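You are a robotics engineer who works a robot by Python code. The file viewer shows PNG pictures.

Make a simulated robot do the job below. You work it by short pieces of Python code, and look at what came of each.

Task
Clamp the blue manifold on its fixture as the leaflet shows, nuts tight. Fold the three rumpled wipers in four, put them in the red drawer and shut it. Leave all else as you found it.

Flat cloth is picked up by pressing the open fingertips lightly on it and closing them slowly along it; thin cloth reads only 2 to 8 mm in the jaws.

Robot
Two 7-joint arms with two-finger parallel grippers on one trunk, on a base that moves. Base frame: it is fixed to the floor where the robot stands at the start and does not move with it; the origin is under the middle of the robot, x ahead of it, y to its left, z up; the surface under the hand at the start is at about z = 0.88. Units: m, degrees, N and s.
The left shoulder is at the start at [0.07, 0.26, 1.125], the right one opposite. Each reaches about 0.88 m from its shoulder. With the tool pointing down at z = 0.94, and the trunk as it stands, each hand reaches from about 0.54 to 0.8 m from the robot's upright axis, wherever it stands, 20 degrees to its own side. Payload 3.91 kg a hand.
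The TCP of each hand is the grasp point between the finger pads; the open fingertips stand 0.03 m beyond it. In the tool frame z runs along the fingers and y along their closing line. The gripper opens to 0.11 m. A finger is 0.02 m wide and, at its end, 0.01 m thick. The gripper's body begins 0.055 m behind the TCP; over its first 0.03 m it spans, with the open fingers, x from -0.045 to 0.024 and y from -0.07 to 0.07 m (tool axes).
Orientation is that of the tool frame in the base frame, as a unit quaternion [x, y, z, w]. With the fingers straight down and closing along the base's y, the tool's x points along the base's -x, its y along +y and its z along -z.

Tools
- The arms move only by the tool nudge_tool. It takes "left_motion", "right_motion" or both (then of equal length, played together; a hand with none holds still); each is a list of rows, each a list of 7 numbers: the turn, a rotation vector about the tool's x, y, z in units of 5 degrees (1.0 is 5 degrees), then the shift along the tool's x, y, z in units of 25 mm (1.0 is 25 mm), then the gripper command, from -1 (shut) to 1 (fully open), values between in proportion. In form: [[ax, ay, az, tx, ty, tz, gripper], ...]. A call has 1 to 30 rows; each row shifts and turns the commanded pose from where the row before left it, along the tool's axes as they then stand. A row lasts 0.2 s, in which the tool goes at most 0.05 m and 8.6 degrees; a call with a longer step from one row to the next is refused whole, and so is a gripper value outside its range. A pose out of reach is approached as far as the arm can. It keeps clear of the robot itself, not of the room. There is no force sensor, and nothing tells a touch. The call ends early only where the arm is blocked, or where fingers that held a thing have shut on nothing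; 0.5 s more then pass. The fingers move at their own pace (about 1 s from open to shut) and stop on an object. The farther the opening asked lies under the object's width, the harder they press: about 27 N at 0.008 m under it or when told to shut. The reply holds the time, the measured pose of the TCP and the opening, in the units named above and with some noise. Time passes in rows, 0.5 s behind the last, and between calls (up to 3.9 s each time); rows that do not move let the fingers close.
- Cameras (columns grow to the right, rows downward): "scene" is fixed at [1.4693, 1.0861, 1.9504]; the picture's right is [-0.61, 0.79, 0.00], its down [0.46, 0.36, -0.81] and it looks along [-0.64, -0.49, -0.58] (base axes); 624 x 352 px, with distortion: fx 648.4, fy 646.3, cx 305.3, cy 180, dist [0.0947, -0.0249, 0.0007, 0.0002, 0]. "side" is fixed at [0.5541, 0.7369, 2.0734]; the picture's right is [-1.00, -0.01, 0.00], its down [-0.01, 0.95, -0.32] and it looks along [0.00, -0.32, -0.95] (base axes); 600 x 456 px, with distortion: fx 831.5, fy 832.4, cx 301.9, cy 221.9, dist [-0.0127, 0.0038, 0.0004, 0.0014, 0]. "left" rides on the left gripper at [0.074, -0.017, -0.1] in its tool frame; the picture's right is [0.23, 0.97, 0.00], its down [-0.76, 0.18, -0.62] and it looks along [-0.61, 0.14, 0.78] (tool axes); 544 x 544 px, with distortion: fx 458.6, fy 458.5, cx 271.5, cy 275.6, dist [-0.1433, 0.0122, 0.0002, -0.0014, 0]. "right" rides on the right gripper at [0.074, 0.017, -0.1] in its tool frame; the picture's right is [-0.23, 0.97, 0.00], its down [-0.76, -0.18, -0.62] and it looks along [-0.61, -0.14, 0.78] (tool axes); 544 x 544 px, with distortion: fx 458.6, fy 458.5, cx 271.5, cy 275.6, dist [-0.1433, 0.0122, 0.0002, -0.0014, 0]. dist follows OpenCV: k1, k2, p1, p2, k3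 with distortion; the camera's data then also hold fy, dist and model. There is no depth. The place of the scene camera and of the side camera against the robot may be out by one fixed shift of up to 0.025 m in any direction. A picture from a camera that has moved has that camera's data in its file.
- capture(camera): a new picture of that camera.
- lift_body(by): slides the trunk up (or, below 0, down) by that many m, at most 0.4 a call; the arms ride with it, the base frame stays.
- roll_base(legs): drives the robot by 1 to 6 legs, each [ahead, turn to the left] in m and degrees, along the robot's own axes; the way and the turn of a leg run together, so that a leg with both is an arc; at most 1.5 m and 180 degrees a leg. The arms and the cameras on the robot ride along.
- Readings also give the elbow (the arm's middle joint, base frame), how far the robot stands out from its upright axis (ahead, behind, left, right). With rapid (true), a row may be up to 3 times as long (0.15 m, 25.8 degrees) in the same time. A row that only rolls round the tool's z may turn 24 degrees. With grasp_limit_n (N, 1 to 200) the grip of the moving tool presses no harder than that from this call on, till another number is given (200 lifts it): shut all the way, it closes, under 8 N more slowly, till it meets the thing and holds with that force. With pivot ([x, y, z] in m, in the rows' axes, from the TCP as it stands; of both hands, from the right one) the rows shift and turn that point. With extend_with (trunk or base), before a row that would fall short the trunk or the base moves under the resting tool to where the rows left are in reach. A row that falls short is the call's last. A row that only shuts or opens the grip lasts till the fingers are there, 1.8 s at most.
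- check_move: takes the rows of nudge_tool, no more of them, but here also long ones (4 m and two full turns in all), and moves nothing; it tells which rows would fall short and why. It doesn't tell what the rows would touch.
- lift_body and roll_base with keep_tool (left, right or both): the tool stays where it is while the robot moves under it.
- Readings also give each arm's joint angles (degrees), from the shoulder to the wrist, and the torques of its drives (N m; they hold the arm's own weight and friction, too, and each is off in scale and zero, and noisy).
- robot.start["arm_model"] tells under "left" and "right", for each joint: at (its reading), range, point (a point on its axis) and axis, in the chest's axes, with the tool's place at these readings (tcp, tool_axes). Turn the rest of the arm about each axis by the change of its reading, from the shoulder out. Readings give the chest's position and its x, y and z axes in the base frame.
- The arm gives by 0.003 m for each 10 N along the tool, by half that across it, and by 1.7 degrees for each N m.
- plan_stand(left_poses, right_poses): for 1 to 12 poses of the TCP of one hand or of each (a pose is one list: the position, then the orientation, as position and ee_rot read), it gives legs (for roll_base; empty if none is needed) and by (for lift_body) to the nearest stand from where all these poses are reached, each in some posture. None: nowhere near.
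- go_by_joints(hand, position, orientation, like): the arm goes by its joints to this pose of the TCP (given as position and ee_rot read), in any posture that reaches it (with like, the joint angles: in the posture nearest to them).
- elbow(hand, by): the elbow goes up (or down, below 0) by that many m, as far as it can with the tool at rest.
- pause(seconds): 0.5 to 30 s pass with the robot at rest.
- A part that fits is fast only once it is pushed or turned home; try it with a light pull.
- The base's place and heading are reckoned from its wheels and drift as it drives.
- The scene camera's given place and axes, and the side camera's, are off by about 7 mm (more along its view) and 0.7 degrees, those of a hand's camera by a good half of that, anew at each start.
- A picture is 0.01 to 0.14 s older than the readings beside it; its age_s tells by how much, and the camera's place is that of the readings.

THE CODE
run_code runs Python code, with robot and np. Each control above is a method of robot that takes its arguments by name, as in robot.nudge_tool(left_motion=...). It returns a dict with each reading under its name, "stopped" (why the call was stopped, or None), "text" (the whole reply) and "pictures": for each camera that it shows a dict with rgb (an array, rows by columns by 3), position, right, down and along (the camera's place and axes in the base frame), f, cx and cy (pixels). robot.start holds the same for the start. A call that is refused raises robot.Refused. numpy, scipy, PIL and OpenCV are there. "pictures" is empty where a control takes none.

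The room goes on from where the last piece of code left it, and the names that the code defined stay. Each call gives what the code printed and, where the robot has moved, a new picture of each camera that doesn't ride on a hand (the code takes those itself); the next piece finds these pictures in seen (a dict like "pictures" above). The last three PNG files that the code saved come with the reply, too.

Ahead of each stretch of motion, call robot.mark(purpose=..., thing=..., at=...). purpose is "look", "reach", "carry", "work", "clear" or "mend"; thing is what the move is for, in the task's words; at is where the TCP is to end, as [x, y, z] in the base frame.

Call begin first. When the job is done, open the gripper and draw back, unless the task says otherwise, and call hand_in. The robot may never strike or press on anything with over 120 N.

Request:
begin()

```text
The code runs in /workdir/runs/start0.
time_s: 0.0
left_position: [0.341, 0.4888, 1.0729]
left_ee_rot: [0.001, 1.0, 0.001, 0.0]
left_grip_width: 0.1099
left_joint angles: [-0.4, 128.0, 9.5, 123.0, -73.4, 35.6, 131.7]
left_joint torques: [5.85, 13.08, 4.62, -4.93, -0.09, -0.04, -0.12]
left_elbow: [0.102, 0.555, 1.362]
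right_position: [0.3112, 0.0593, 1.1302]
right_ee_rot: [0.0, 1.0, 0.0, 0.001]
right_grip_width: 0.1099
right_joint angles: [136.2, -5.4, -82.7, 106.6, -75.2, 43.9, -148.9]
right_joint torques: [12.81, 5.22, 5.48, -4.62, 0.12, -0.07, 0.09]
right_elbow: [0.326, -0.194, 1.398]
trunk travel left (down, up): [-0.635, 0.305]
robot x, y, heading: [-0.0022, -0.0017, -0.1]
stands out: [0.41, 0.28, 0.64, 0.32]
chest position: [0.0001, 0.0003, 1.1251]
chest axes: [[1.0, 0.0, -0.0001], [0.0, 1.0, -0.0003], [0.0001, 0.0003, 1.0]]
at 0 s; pictures: scene, side
```

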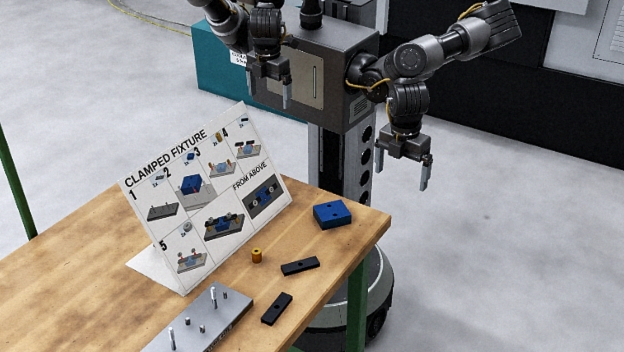

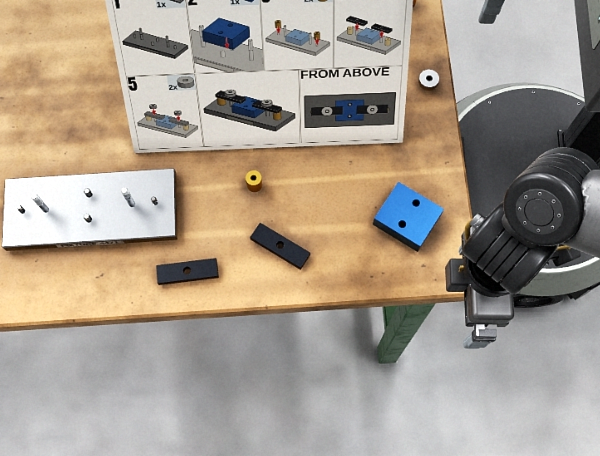

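```python
from PIL import Image
import json
print(robot.start.keys())
print(json.dumps(robot.start['arm_model'],default=str))
print(robot.start['text'])
P={}
for c in ['scene','side','left','right']:
    r=robot.capture(camera=c)
    P[c]=r['pictures'][c]
    print(c,{k:v for k,v in P[c].items() if k!='rgb'})
Image.fromarray(P['left']['rgb']).resize((1088,1088),Image.LANCZOS).save('l.png')
Image.fromarray(P['right']['rgb']).resize((1088,1088),Image.LANCZOS).save('r.png')
Image.fromarray(P['side']['rgb']).resize((1800,1368),Image.LANCZOS).save('s.png')
```

```text
dict_keys(['stopped', 'text', 'time_s', 'left_position', 'left_ee_rot', 'left_grip_width', 'left_joint angles', 'left_joint torques', 'left_elbow', 'right_position', 'right_ee_rot', 'right_grip_width', 'right_joint angles', 'right_joint torques', 'right_elbow', 'trunk travel left (down, up)', 'robot x, y, heading', 'stands out', 'chest position', 'chest axes', 'pictures', 'arm_model'])
{"left": {"at": [-0.41, 128.02, 9.48, 123.03, -73.38, 35.58, 131.73], "range": [[-66.0, 170.0], [-23.0, 147.0], [-147.0, 147.0], [2.0, 144.0], [-84.0, 84.0], [-115.0, 115.0], [-172.0, 172.0]], "point": [[0.0699, 0.1875, 0.0001], [0.0699, 0.2599, 0.0001], [0.0704, 0.3493, 0.0701], [0.1021, 0.5547, 0.2371], [0.3104, 0.4541, 0.2012], [0.3406, 0.4879, 0.1382], [0.3407, 0.488, 0.0832]], "axis": [[0.0, -1.0, -0.0003], [1.0, 0.0, -0.007], [-0.0043, -0.7876, -0.6162], [0.1594, 0.6078, -0.778], [-0.5416, -0.605, -0.5836], [-0.7453, 0.6667, 0.0005], [-0.001, -0.0019, 1.0]], "slides": [false, false, false, false, false, false, false], "tcp": [0.3408, 0.4882, -0.0518], "tool_axes": [[-1.0, 0.0015, -0.001], [0.0015, 1.0, 0.0019], [0.001, 0.0019, -1.0]]}, "right": {"at": [136.17, -5.43, -82.66, 106.57, -75.16, 43.86, -148.88], "range": [[-66.0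, 170.0], [-23.0, 147.0], [-147.0, 147.0], [2.0, 144.0], [-84.0, 84.0], [-115.0, 115.0], [-172.0, 172.0]], "point": [[0.0699, -0.1881, 0.0], [0.0699, -0.2604, 0.0], [0.1481, -0.2497, 0.0815], [0.3259, -0.1941, 0.2724], [0.2644, 0.0308, 0.2511], [0.3105, 0.0586, 0.1953], [0.3106, 0.0586, 0.1403]], "axis": [[0.0, -1.0, -0.0003], [0.7214, 0.0002, -0.6925], [0.6894, 0.0944, 0.7182], [-0.7072, -0.1273, 0.6955], [0.616, 0.372, 0.6944], [-0.5166, 0.8562, -0.0005], [0.0021, 0.0007, -1.0]], "slides": [false, false, false, false, false, false, false], "tcp": [0.3109, 0.0587, 0.0053], "tool_axes": [[-1.0, 0.0003, -0.0021], [0.0003, 1.0, 0.0007], [0.0021, 0.0007, -1.0]]}}
time_s: 0.0
left_position: [0.341, 0.4888, 1.0729]
left_ee_rot: [0.001, 1.0, 0.001, 0.0]
left_grip_width: 0.1099
left_joint angles: [-0.4, 128.0, 9.5, 123.0, -73.4, 35.6, 131.7]
left_joint torques: [5.85, 13.08, 4.62, -4.93, -0.09, -0.04, -0.12]
left_elbow: [0.102, 0.555, 1.362]
right_position: [0.3112, 0.0593, 1.1302]
right_ee_rot: [0.0, 1.0, 0.0, 0.001]
right_grip_width: 0.1099
right_joint angles: [136.2, -5.4, -82.7, 106.6, -75.2, 43.9, -148.9]
right_joint torques: [12.81, 5.22, 5.48, -4.62, 0.12, -0.07, 0.09]
right_elbow: [0.326, -0.194, 1.398]
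trunk travel left (down, up): [-0.635, 0.305]
robot x, y, heading: [-0.0022, -0.0017, -0.1]
stands out: [0.41, 0.28, 0.64, 0.32]
chest position: [0.0001, 0.0003, 1.1251]
chest axes: [[1.0, 0.0, -0.0001], [0.0, 1.0, -0.0003], [0.0001, 0.0003, 1.0]]
scene {'position': array([1.4693, 1.0861, 1.9504]), 'right': array([-0.6086,  0.7935,  0.    ]), 'down': array([ 0.4631,  0.3552, -0.812 ]), 'along': array([-0.6443, -0.4942, -0.5837]), 'f': 648.4, 'cx': 305.3, 'cy': 180.0, 'fy': 646.3, 'dist': array([ 0.0947, -0.0249,  0.0007,  0.0002,  0.    ]), 'model': 'radial', 'age_s': 0.05}
side {'position': array([0.5541, 0.7369, 2.0734]), 'right': array([-0.9999, -0.0148,  0.    ]), 'down': array([-0.014 ,  0.947 , -0.3208]), 'along': array([ 0.0048, -0.3208, -0.9471]), 'f': 831.5, 'cx': 301.9, 'cy': 221.9, 'fy': 832.4, 'dist': array([-0.0127,  0.0038,  0.0004,  0.0014,  0.    ]), 'model': 'radial', 'age_s': 0.061}
left {'position': array([0.2661, 0.472 , 1.1731]), 'right': array([-2.261e-01,  9.741e-01,  1.000e-04]), 'down': array([0.7611, 0.1766, 0.6242]), 'along': array([ 0.608 ,  0.1412, -0.7813]), 'f': 458.6, 'cx': 271.5, 'cy': 275.6, 'fy': 458.5, 'dist': array([-0.1433,  0.0122,  0.0002, -0.0014,  0.    ]), 'model': 'radial', 'age_s': 0.043}
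right {'position': array([0.2377, 0.0765, 1.231 ]), 'right': array([ 2.269e-01,  9.739e-01, -4.000e-04]), 'down': array([ 0.7604, -0.1769,  0.6249]), 'along': array([ 0.6085, -0.1421, -0.7807]), 'f': 458.6, 'cx': 271.5, 'cy': 275.6, 'fy': 458.5, 'dist': array([-0.1433,  0.0122,  0.0002, -0.0014,  0.    ]), 'model': 'radial', 'age_s': 0.052}
at 0 s; pictures: l.png, r.png, s.png
```

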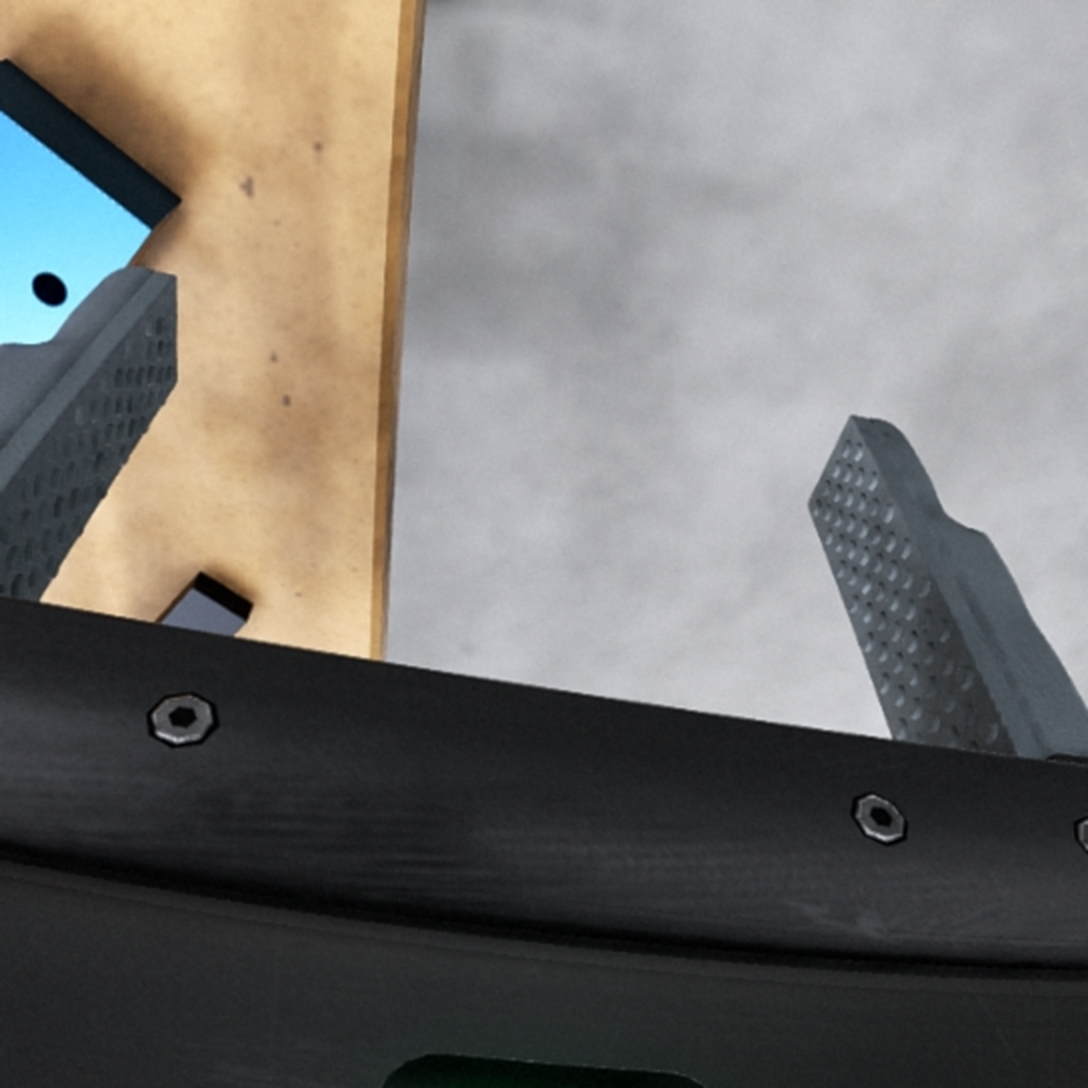

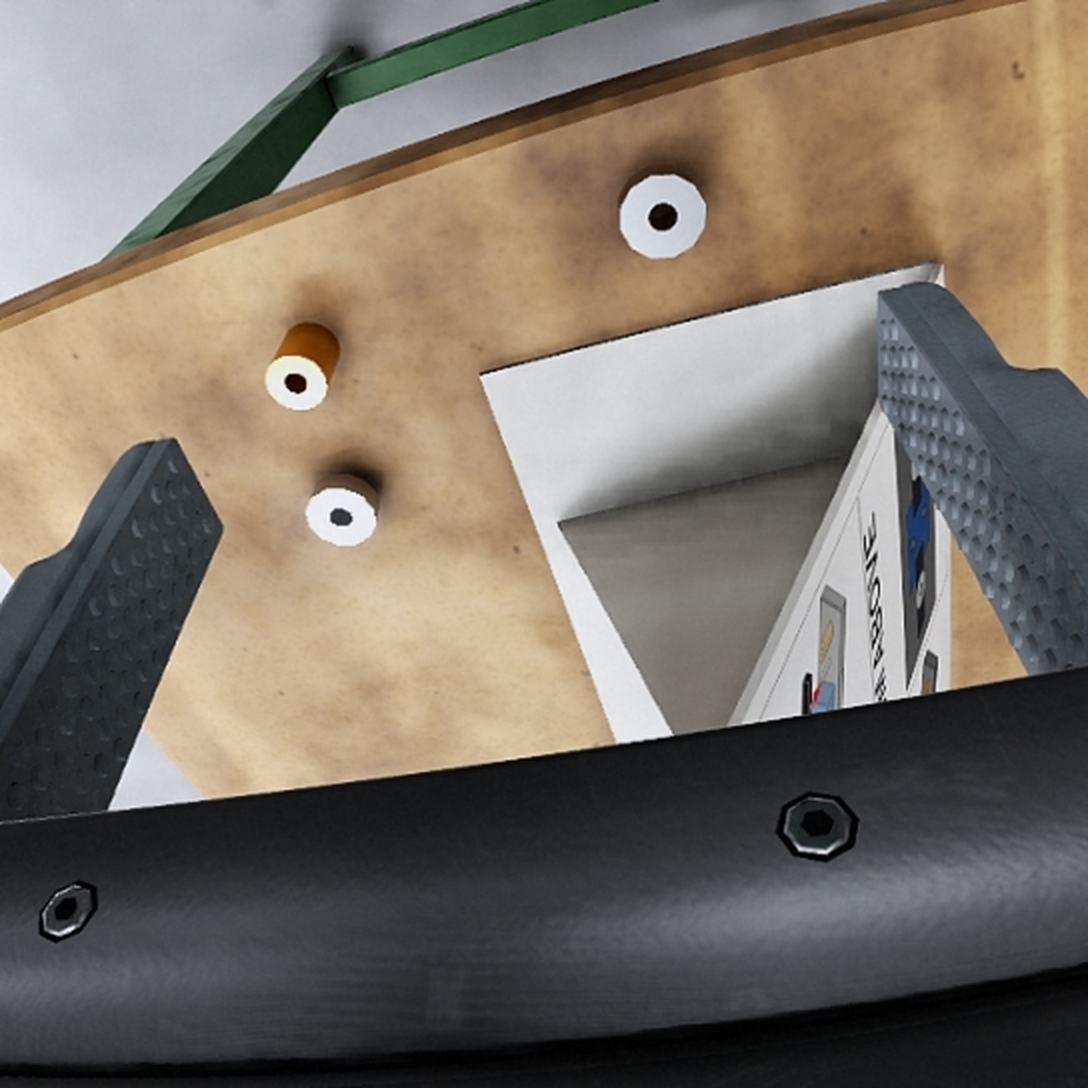

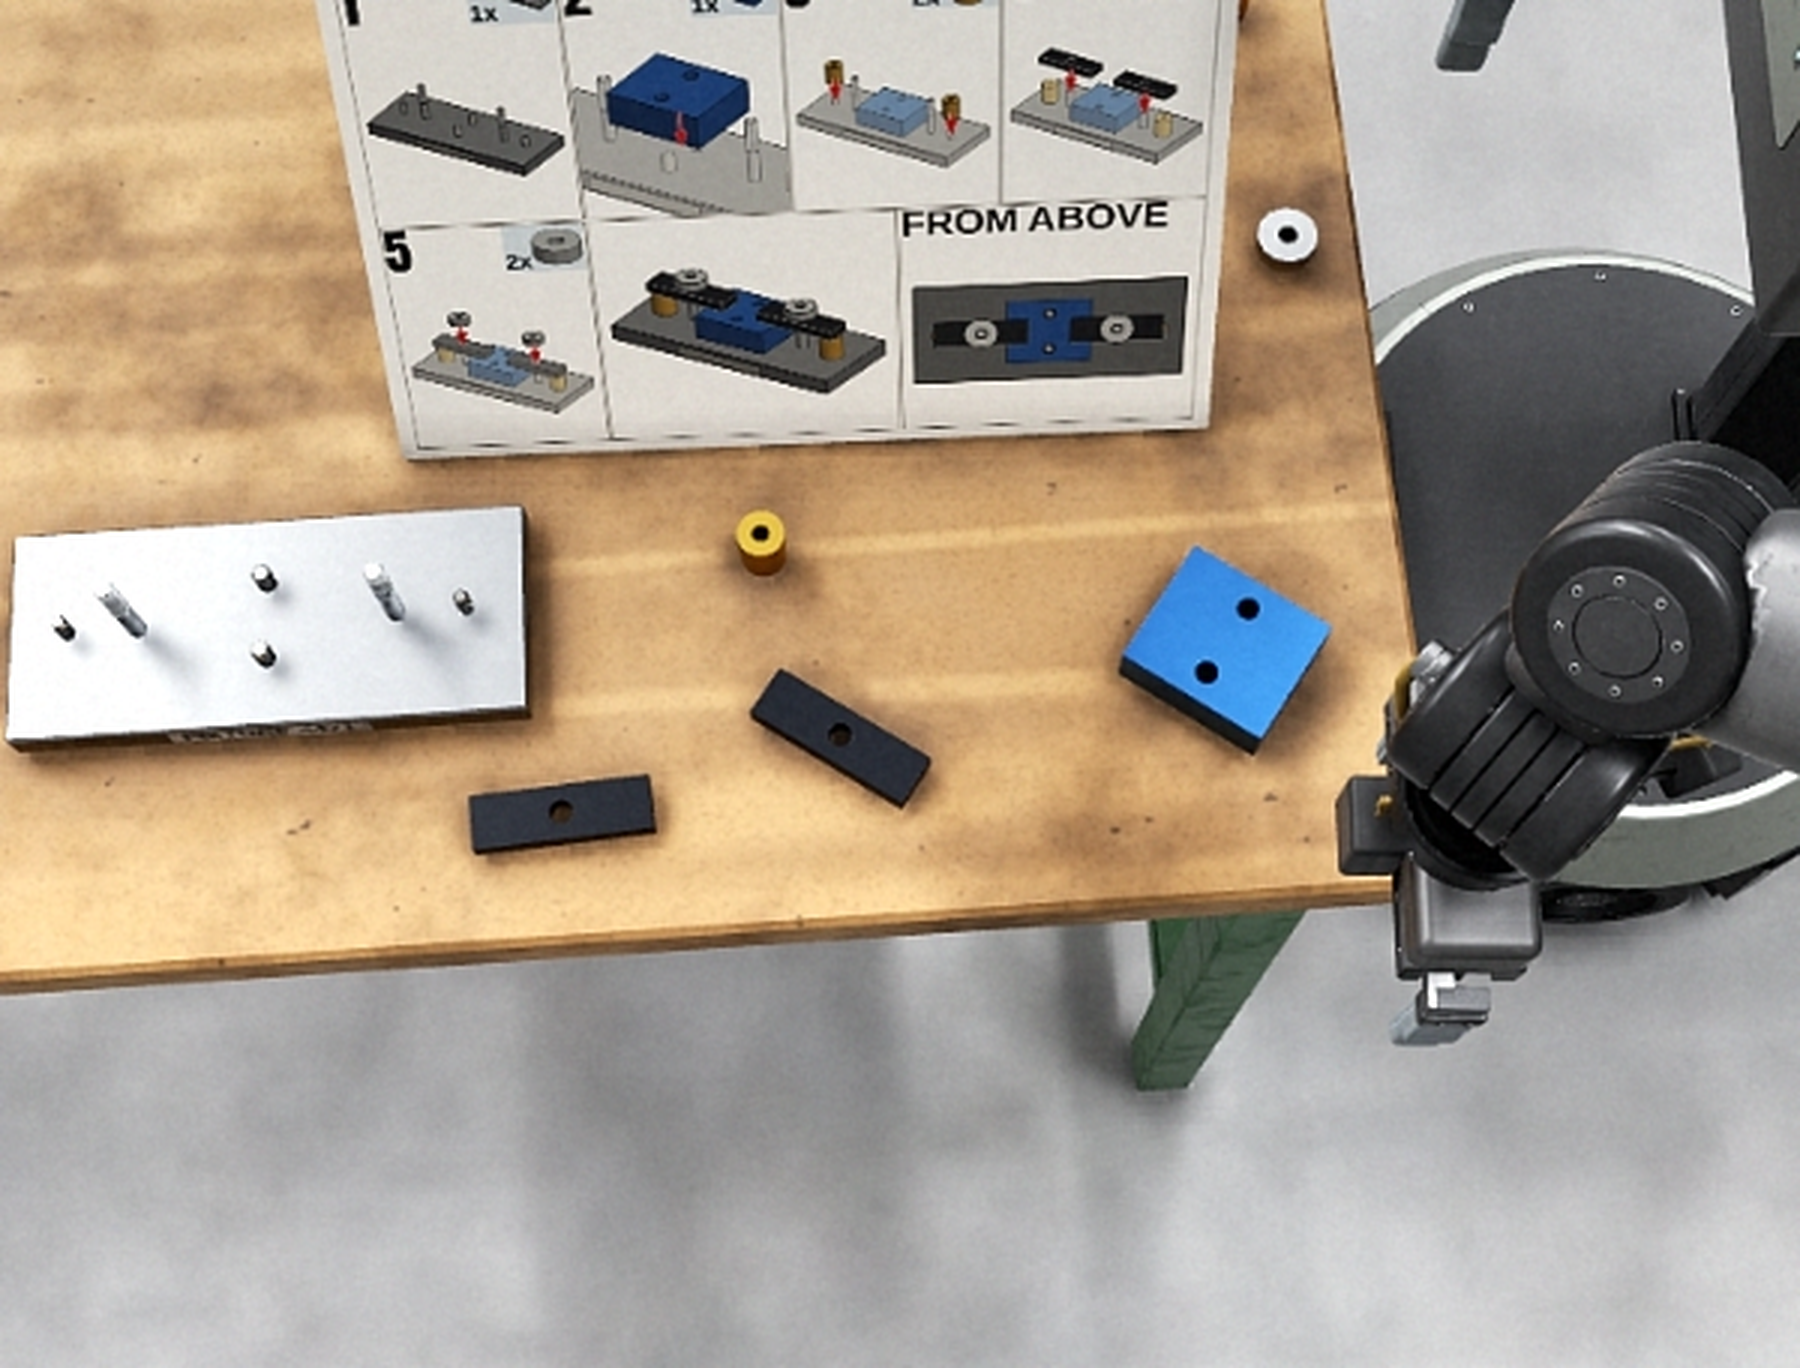

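```python
import cv2
from scipy.spatial.transform import Rotation as Rot
np.set_printoptions(precision=4,suppress=True,linewidth=160)
def cap(c,n=1):
    ps=[robot.capture(camera=c)['pictures'][c] for i in range(n)]
    p=dict(ps[-1]); 
    if n>1:
        p['rgb']=np.mean([q['rgb'].astype(float) for q in ps],0).round().astype(np.uint8)
        for k in ['position','right','down','along']:
            p[k]=np.mean([q[k] for q in ps],0)
    return p
def Kof(p): return np.array([[p['f'],0,p['cx']],[0,p.get('fy',p['f']),p['cy']],[0,0,1.]])
def Rof(p):
    M=np.array([p['right'],p['down'],p['along']],float); u,s,vt=np.linalg.svd(M); return u@vt
def ray(p,uv):
    n=cv2.undistortPointsIter(np.array(uv,float).reshape(-1,1,2),Kof(p),np.array(p['dist'],float),None,None,(3,100,1e-9)).reshape(-1,2)
    d=np.c_[n,np.ones(len(n))]@Rof(p); return d/np.linalg.norm(d,axis=1)[:,None]
def onz(p,uv,z):
    d=ray(p,uv); o=np.array(p['position']); t=(z-o[2])/d[:,2]; r=o+t[:,None]*d
    return r[0] if len(r)==1 else r
def proj(p,X):
    X=np.array(X,float).reshape(-1,3); c=(X-np.array(p['position']))@Rof(p).T
    uv,_=cv2.projectPoints(c,np.zeros(3),np.zeros(3),Kof(p),np.array(p['dist'],float)); uv=uv.reshape(-1,2)
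    return uv[0] if len(uv)==1 else uv
def tri(obs):
    A=np.zeros((3,3));b=np.zeros(3);L=[]
    for p,uv in obs:
        d=ray(p,uv)[0];M=np.eye(3)-np.outer(d,d);A+=M;b+=M@np.array(p['position']);L.append((M,np.array(p['position'])))
    X=np.linalg.solve(A,b); return X,[round(float(np.linalg.norm(M@(X-o))),4) for M,o in L]
from PIL import ImageDraw
def crop(p,box,s,name,grid=0,pts=None,gamma=1):
    rgb=p['rgb'] if isinstance(p,dict) else p
    if gamma!=1: rgb=(255*(rgb/255.)**gamma).astype(np.uint8)
    im=Image.fromarray(rgb).crop(box); im=im.resize((int(im.width*s),int(im.height*s)),Image.BICUBIC)
    d=ImageDraw.Draw(im)
    if grid:
        for u in range((box[0]//grid+1)*grid,box[2],grid):
            x=(u-box[0]+.5)*s; d.line([x,0,x,8],fill='red'); d.text((x+2,8),str(u),fill='red')
        for v in range((box[1]//grid+1)*grid,box[3],grid):
            y=(v-box[1]+.5)*s; d.line([0,y,8,y],fill='red'); d.text((10,y-5),str(v),fill='red')
    if pts is not None:
        for u,v in np.array(pts).reshape(-1,2):
            x=(u-box[0]+.5)*s;y=(v-box[1]+.5)*s; d.ellipse([x-2,y-2,x+2,y+2],fill='lime')
    if name: im.save(name)
    return im
S0=cap('scene',8); D0=cap('side',8); L0=cap('left',4); R0=cap('right',4)
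crop(S0,(110,90,310,300),6,'a.png',20)
crop(D0,(105,0,425,160),5,'b.png',20)
crop(S0,(120,180,400,352),6,'c.png',20)
```

```text
at 0 s; pictures: a.png, b.png, c.png
```

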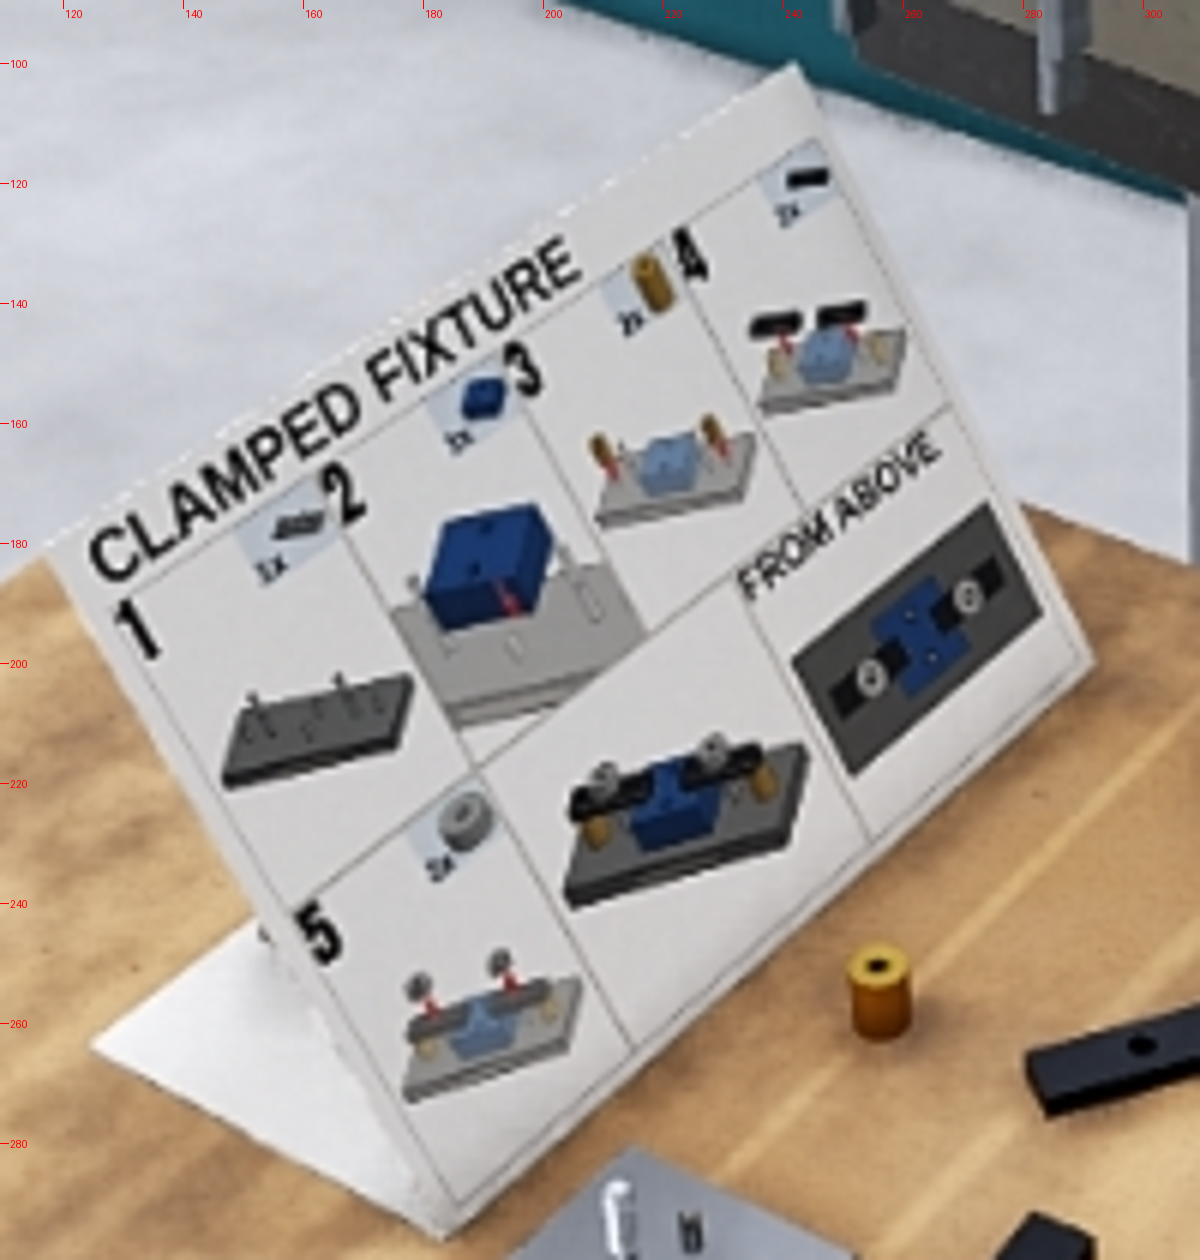

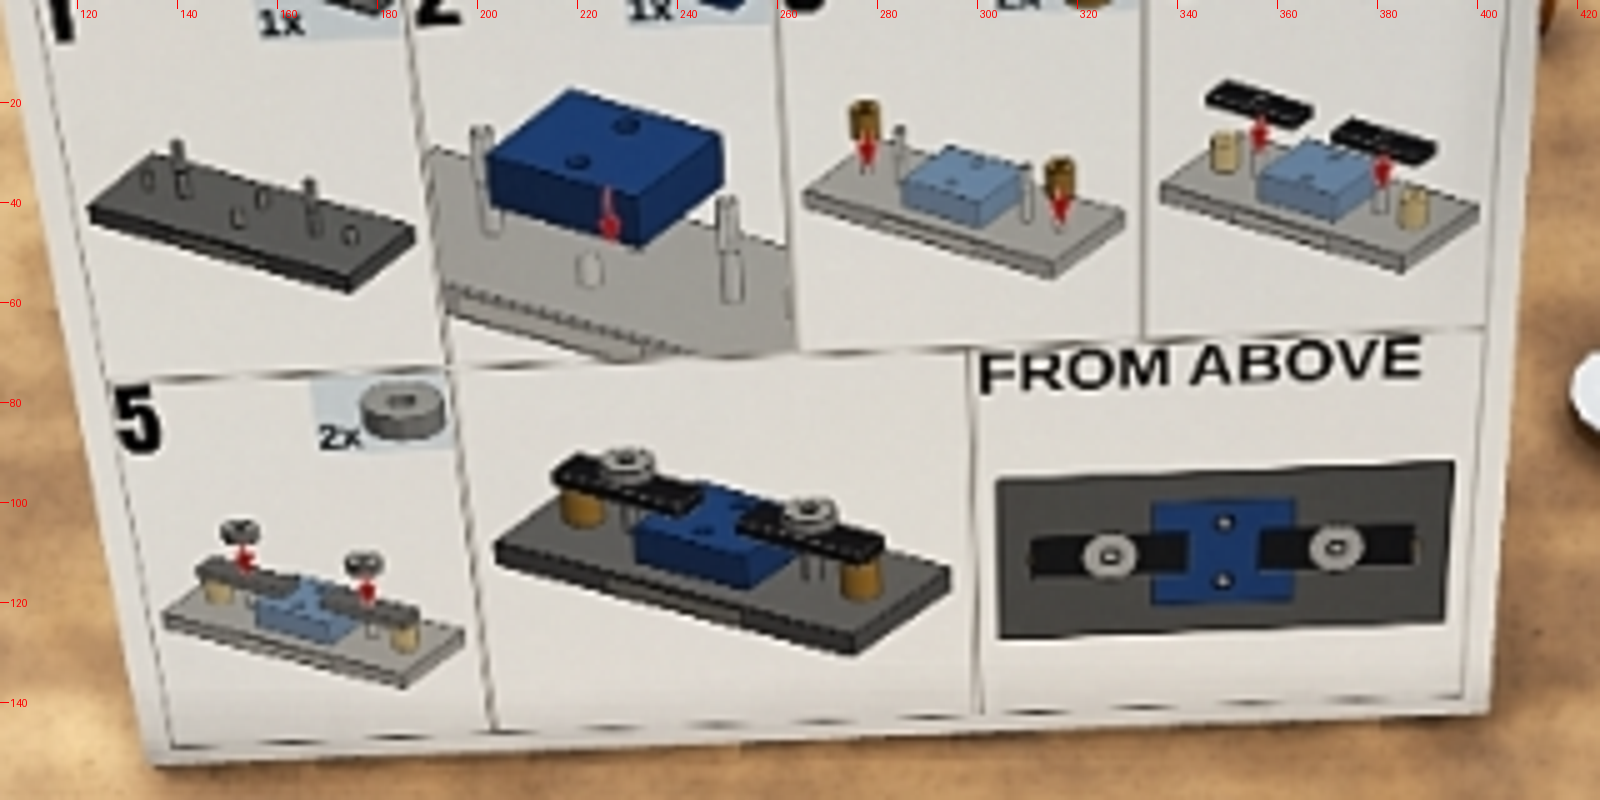

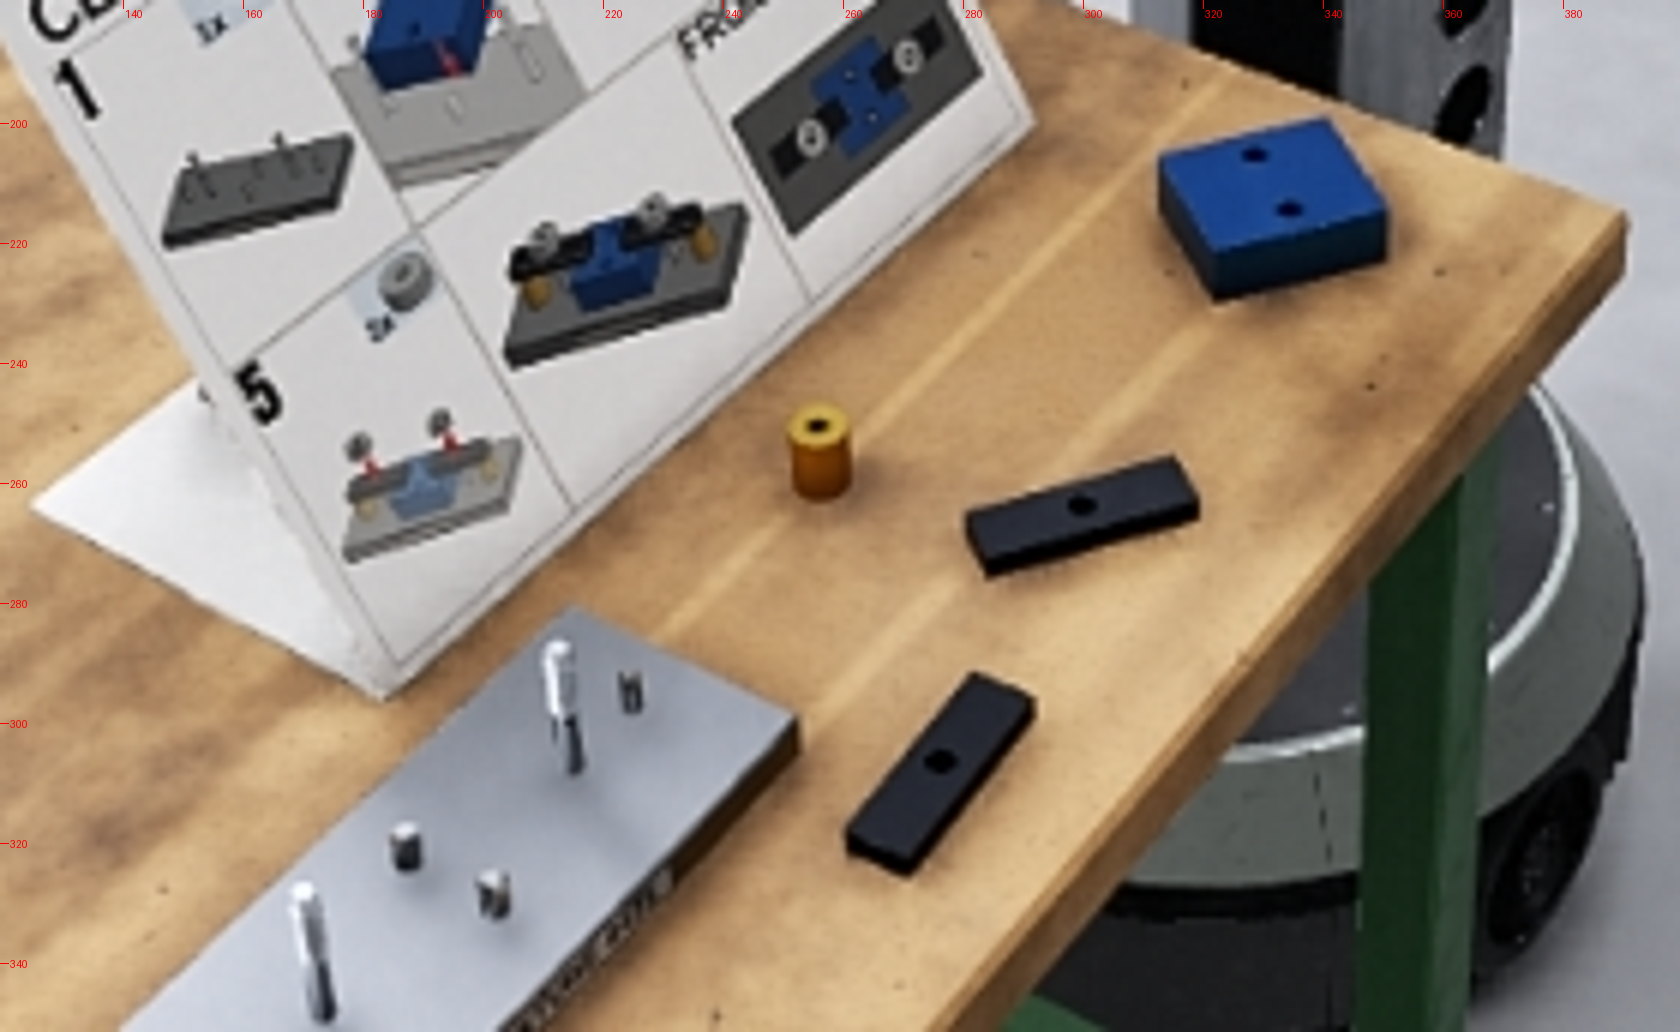

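```python
crop(D0,(0,155,230,300),7,'a.png',10)
crop(D0,(230,50,480,300),6,'b.png',10)
crop(R0,(100,60,480,330),4,'c.png',20,gamma=1.5)
```

```text
at 0 s; pictures: a.png, b.png, c.png
```

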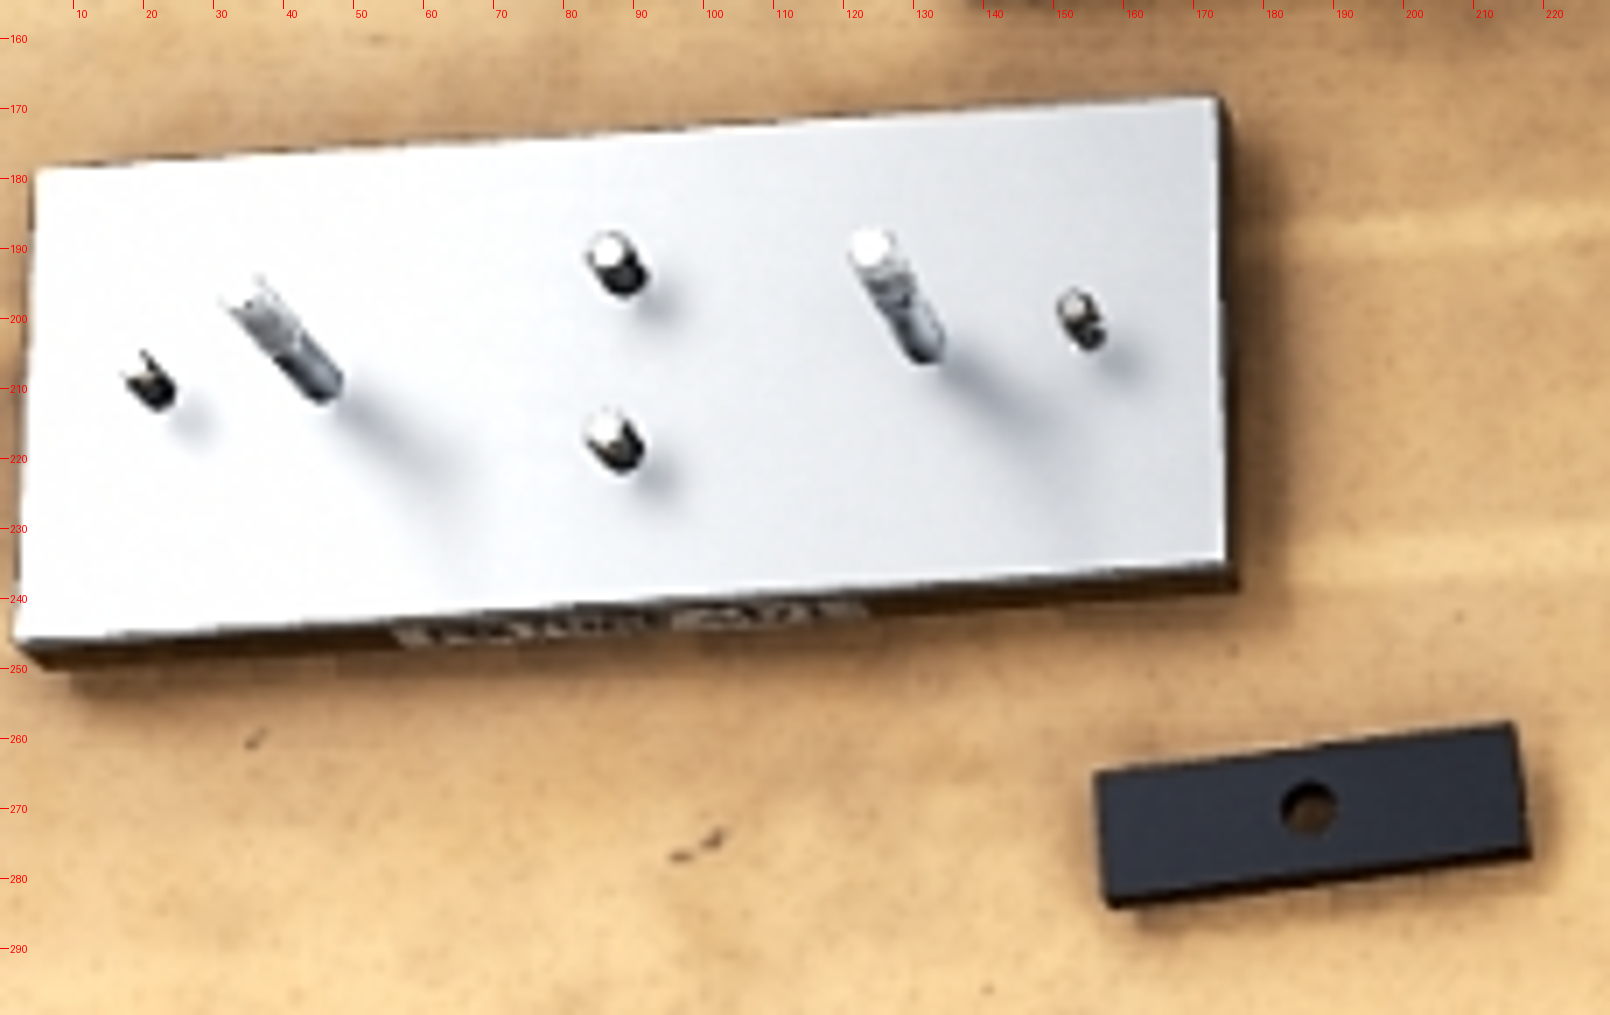

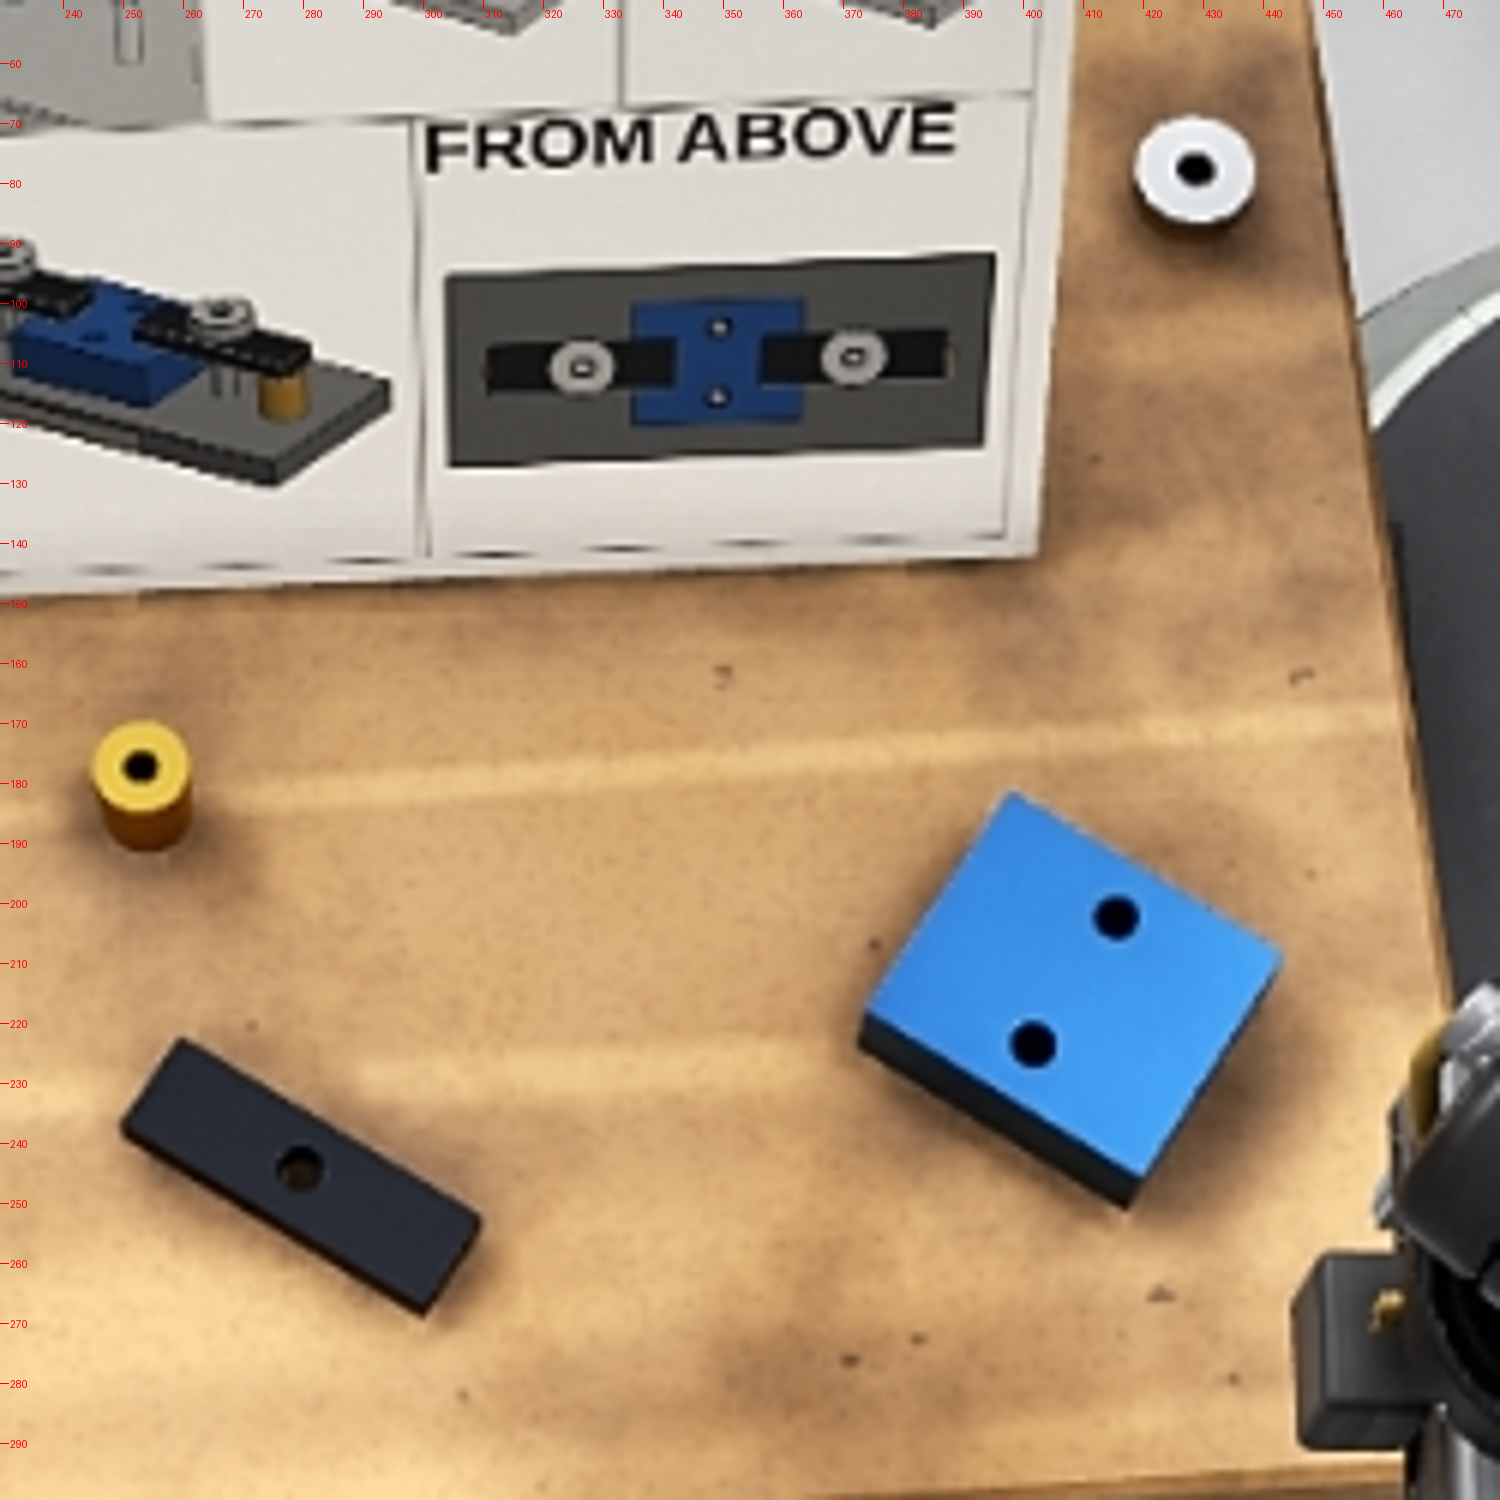

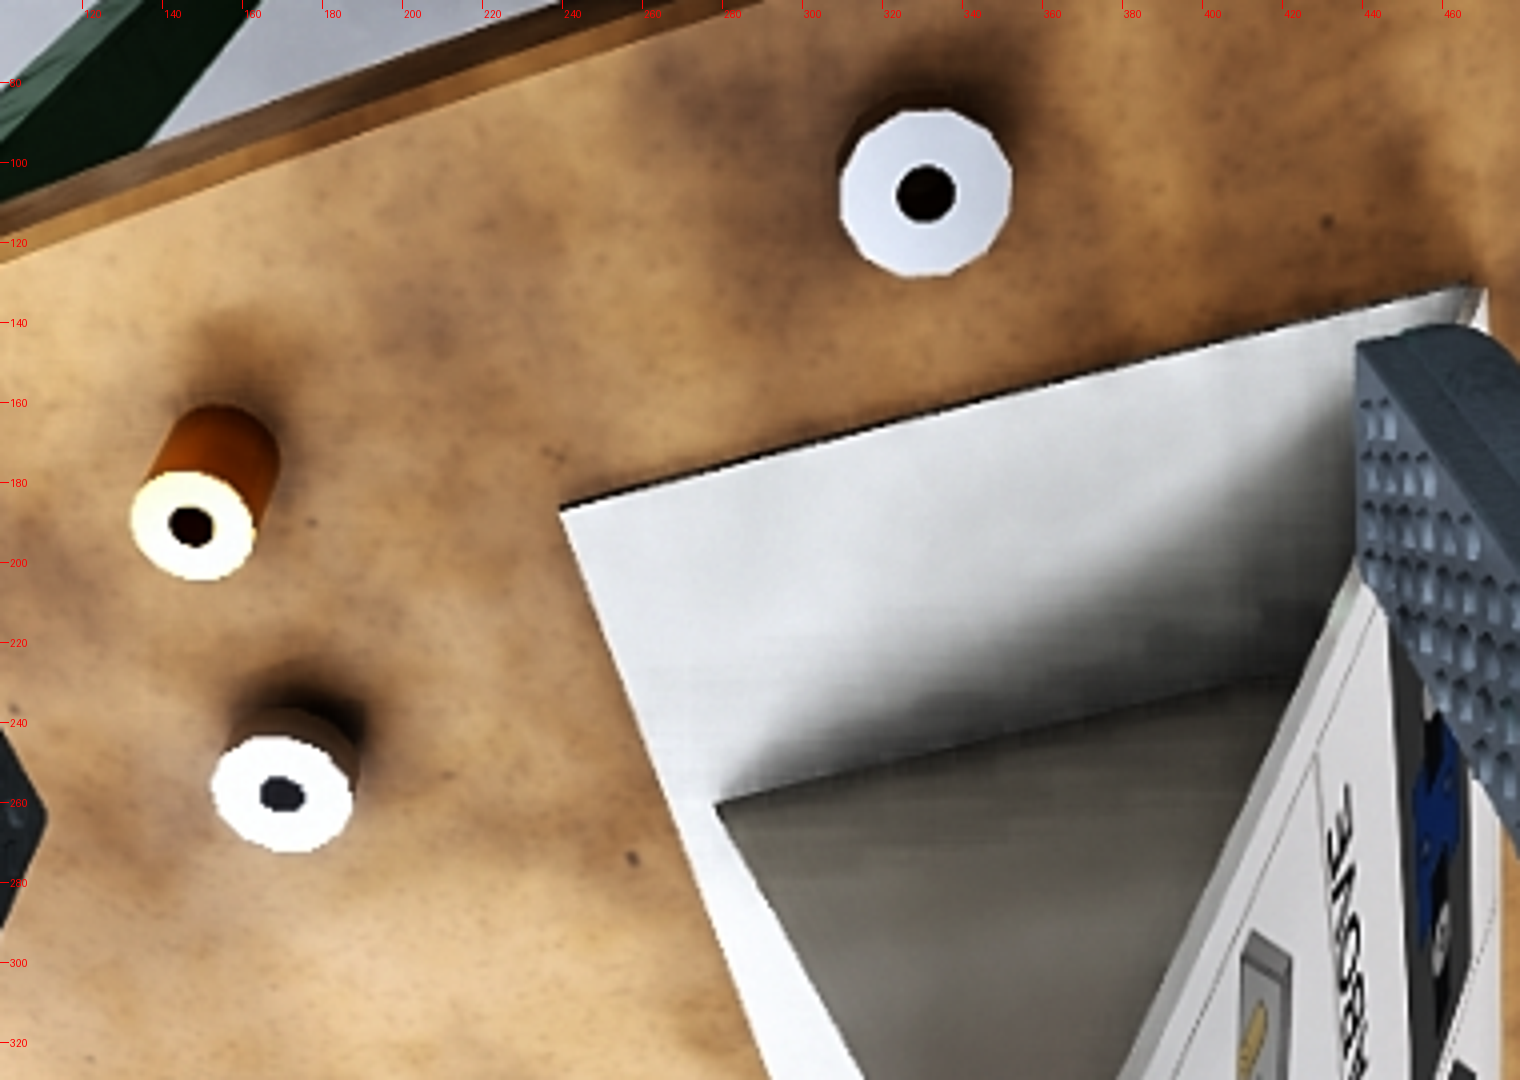

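```python
def cc(box,s): return lambda x,y:(box[0]+x/s-.5,box[1]+y/s-.5)
A=cc((0,155),7);B=cc((230,50),6);C=cc((120,180),6);E=cc((100,60),4);F=cc((110,90),6)
for n,a,b in [('spacer',B(141,766),C(818,426)),('strap2',B(300,1168),C(1081,505)),('strap1',A(1308,808),C(940,762)),('mh1',B(1116,917),C(1254,155)),('mh2',B(1033,1044),C(1289,208)),
 ('stud1t',A(872,247),C(558,648)),('stud1b',A(925,345),C(574,768)),('stud2t',A(240,290),C(304,890)),('stud2b',A(322,383),C(323,1014)),('dA',A(607,249),C(405,831)),('dB',A(604,426),C(493,878)),('pin1t',A(1074,304),C(629,677)),('pin1b',A(1090,335),C(631,708)),
 ('pc1',A(1217,97),C(573,604)),('pc2',A(1225,561),C(797,715)),('pc2b',A(1240,592),C(799,750)),('mc',B(866,1010),C(1213,254)),('mcb',B(857,1045),C(1215,300)),('leafR',B(1038,556),C(1035,122)),('leafL',(135.2,152.3),C(385,699))]:
    print(n,*tri([(D0,a),(S0,b)]))
print('nut1',tri([(D0,B(1195,169)),(R0,E(926,193))]), onz(R0,E(926,193),0.892), onz(D0,B(1195,169),0.892))
print('nut2',onz(R0,E(282,794),0.892),'sp2',onz(R0,E(191,526),0.91))
print('leaf base',onz(R0,E(560,511),0.882),onz(R0,E(1485,287),0.882))
print('table edge R',onz(R0,[E(0,262),E(750,5)],0.88), 'L',onz(L0,[(205,0),(185,330)],0.88))
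print('table corner',onz(S0,C(1625,213),0.88), onz(D0,[(0,322),(460,291)],0.88))
print('mh2 left',onz(L0,(24.3,144),0.905))
for uv in [F(795,62),F(45,555)]:
    print(onz(S0,uv,1.1),onz(S0,uv,1.15))
print(onz(S0,F(92,1046),0.88),onz(S0,[(0,260),(115,183),(285,174)],0.88))
```

```text
spacer [0.6306 0.2856 0.9203] [0.0085, 0.0085]
strap2 [0.5892 0.3841 0.9029] [0.0088, 0.0088]
strap1 [0.7244 0.4244 0.8995] [0.0088, 0.0088]
mh1 [0.3907 0.3239 0.9252] [0.0087, 0.0087]
mh2 [0.4117 0.3571 0.9256] [0.0088, 0.0088]
stud1t [0.8106 0.325  0.9658] [0.0079, 0.0079]
stud1b [0.8109 0.3256 0.9067] [0.0088, 0.0088]
stud2t [0.939  0.3354 0.9643] [0.0077, 0.0077]
stud2b [0.9399 0.3346 0.9038] [0.0083, 0.0083]
dA [0.8768 0.3102 0.9215] [0.0086, 0.0086]
dB [0.8736 0.3497 0.9213] [0.0087, 0.0087]
pin1t [0.7767 0.3218 0.9225] [0.0089, 0.0089]
pin1b [0.7764 0.3218 0.9058] [0.0081, 0.0081]
pc1 [0.7521 0.2685 0.9084] [0.0087, 0.0087]
pc2 [0.7438 0.3732 0.9076] [0.0087, 0.0087]
pc2b [0.7435 0.3735 0.8889] [0.0081, 0.0081]
mc [0.4518 0.3473 0.9217] [0.0085, 0.0085]
mcb [0.452  0.3485 0.8975] [0.0088, 0.0088]
leafR [0.4048 0.2162 0.9014] [0.0077, 0.0077]
leafL [0.8167 0.2335 0.8888] [0.0077, 0.0077]
nut1 (array([0.3591, 0.0926, 0.8901]), [0.0032, 0.0032]) [0.3559 0.0944 0.892 ] [0.3617 0.0912 0.892 ]
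nut2 [ 0.4604 -0.0719  0.892 ] sp2 [ 0.3821 -0.0582  0.91  ]
leaf base [0.41   0.0083 0.882 ] [0.4007 0.2038 0.882 ]
table edge R [[ 0.3299 -0.0862  0.88  ]
 [ 0.318   0.0694  0.88  ]] L [[0.3049 0.4419 0.88  ]
 [0.5737 0.4626 0.88  ]]
table corner [0.2771 0.453  0.88  ] [[0.9988 0.4933 0.88  ]
 [0.3256 0.4366 0.88  ]]
mh2 left [0.4056 0.3427 0.905 ]
[0.3387 0.0028 1.1   ] [0.4052 0.0665 1.15  ]
[0.791  0.0388 1.1   ] [0.8309 0.1004 1.15  ]
[0.8208 0.0477 0.88  ] [[ 0.987  -0.1967  0.88  ]
 [ 0.622  -0.2327  0.88  ]
 [ 0.2996  0.1157  0.88  ]]
at 0 s; pictures: none, as the robot has not moved
```

```python
st=robot.pause.__doc__
print(st, [m for m in dir(robot) if not m.startswith('_')])
r=robot.capture(camera='left'); print(r.keys()); print(r['text'])
def Tof(r,h):
    return np.array(r[h+'_position'],float),Rot.from_quat(r[h+'_ee_rot']).as_matrix()
for h,p,nm in [('left',L0,'a.png'),('right',R0,'b.png')]:
    t,R=Tof(robot.start,h)
    pts=np.array([[x,y,z] for y in(-.055,.055) for x in(-.01,.01) for z in (0.03,0.0)])
    uv=proj(p,pts@R.T+t); print(uv)
    print('cam in tool',R.T@(p['position']-t), Rof(p)@R)
    crop(p,(0,100,544,400),3,nm,20,pts=uv,gamma=0.7)
```

```text
None ['Refused', 'start']
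dict_keys(['stopped', 'text', 'taken', 'pictures'])
taken
[[100.76   204.3472]
 [ 69.4044 258.3339]
 [101.8763 148.8281]
 [ 66.7458 196.5501]
 [411.7176 265.0684]
 [433.9248 323.375 ]
 [435.3055 219.2365]
 [464.0857 274.5237]]
cam in tool [ 0.0749 -0.0167 -0.1002] [[ 0.228   0.9736  0.0019]
 [-0.7607  0.1794 -0.6238]
 [-0.6077  0.1409  0.7816]]
[[129.1996 260.609 ]
 [106.2203 318.3719]
 [105.4394 214.2718]
 [ 75.7915 268.8148]
 [440.4768 200.3045]
 [471.3414 253.5134]
 [439.1759 144.425 ]
 [473.7491 191.1347]]
cam in tool [ 0.0733  0.0172 -0.1009] [[-0.2269  0.9739  0.0009]
 [-0.7617 -0.1769 -0.6234]
 [-0.607  -0.1421  0.7819]]
at 0 s; pictures: a.png, b.png
```

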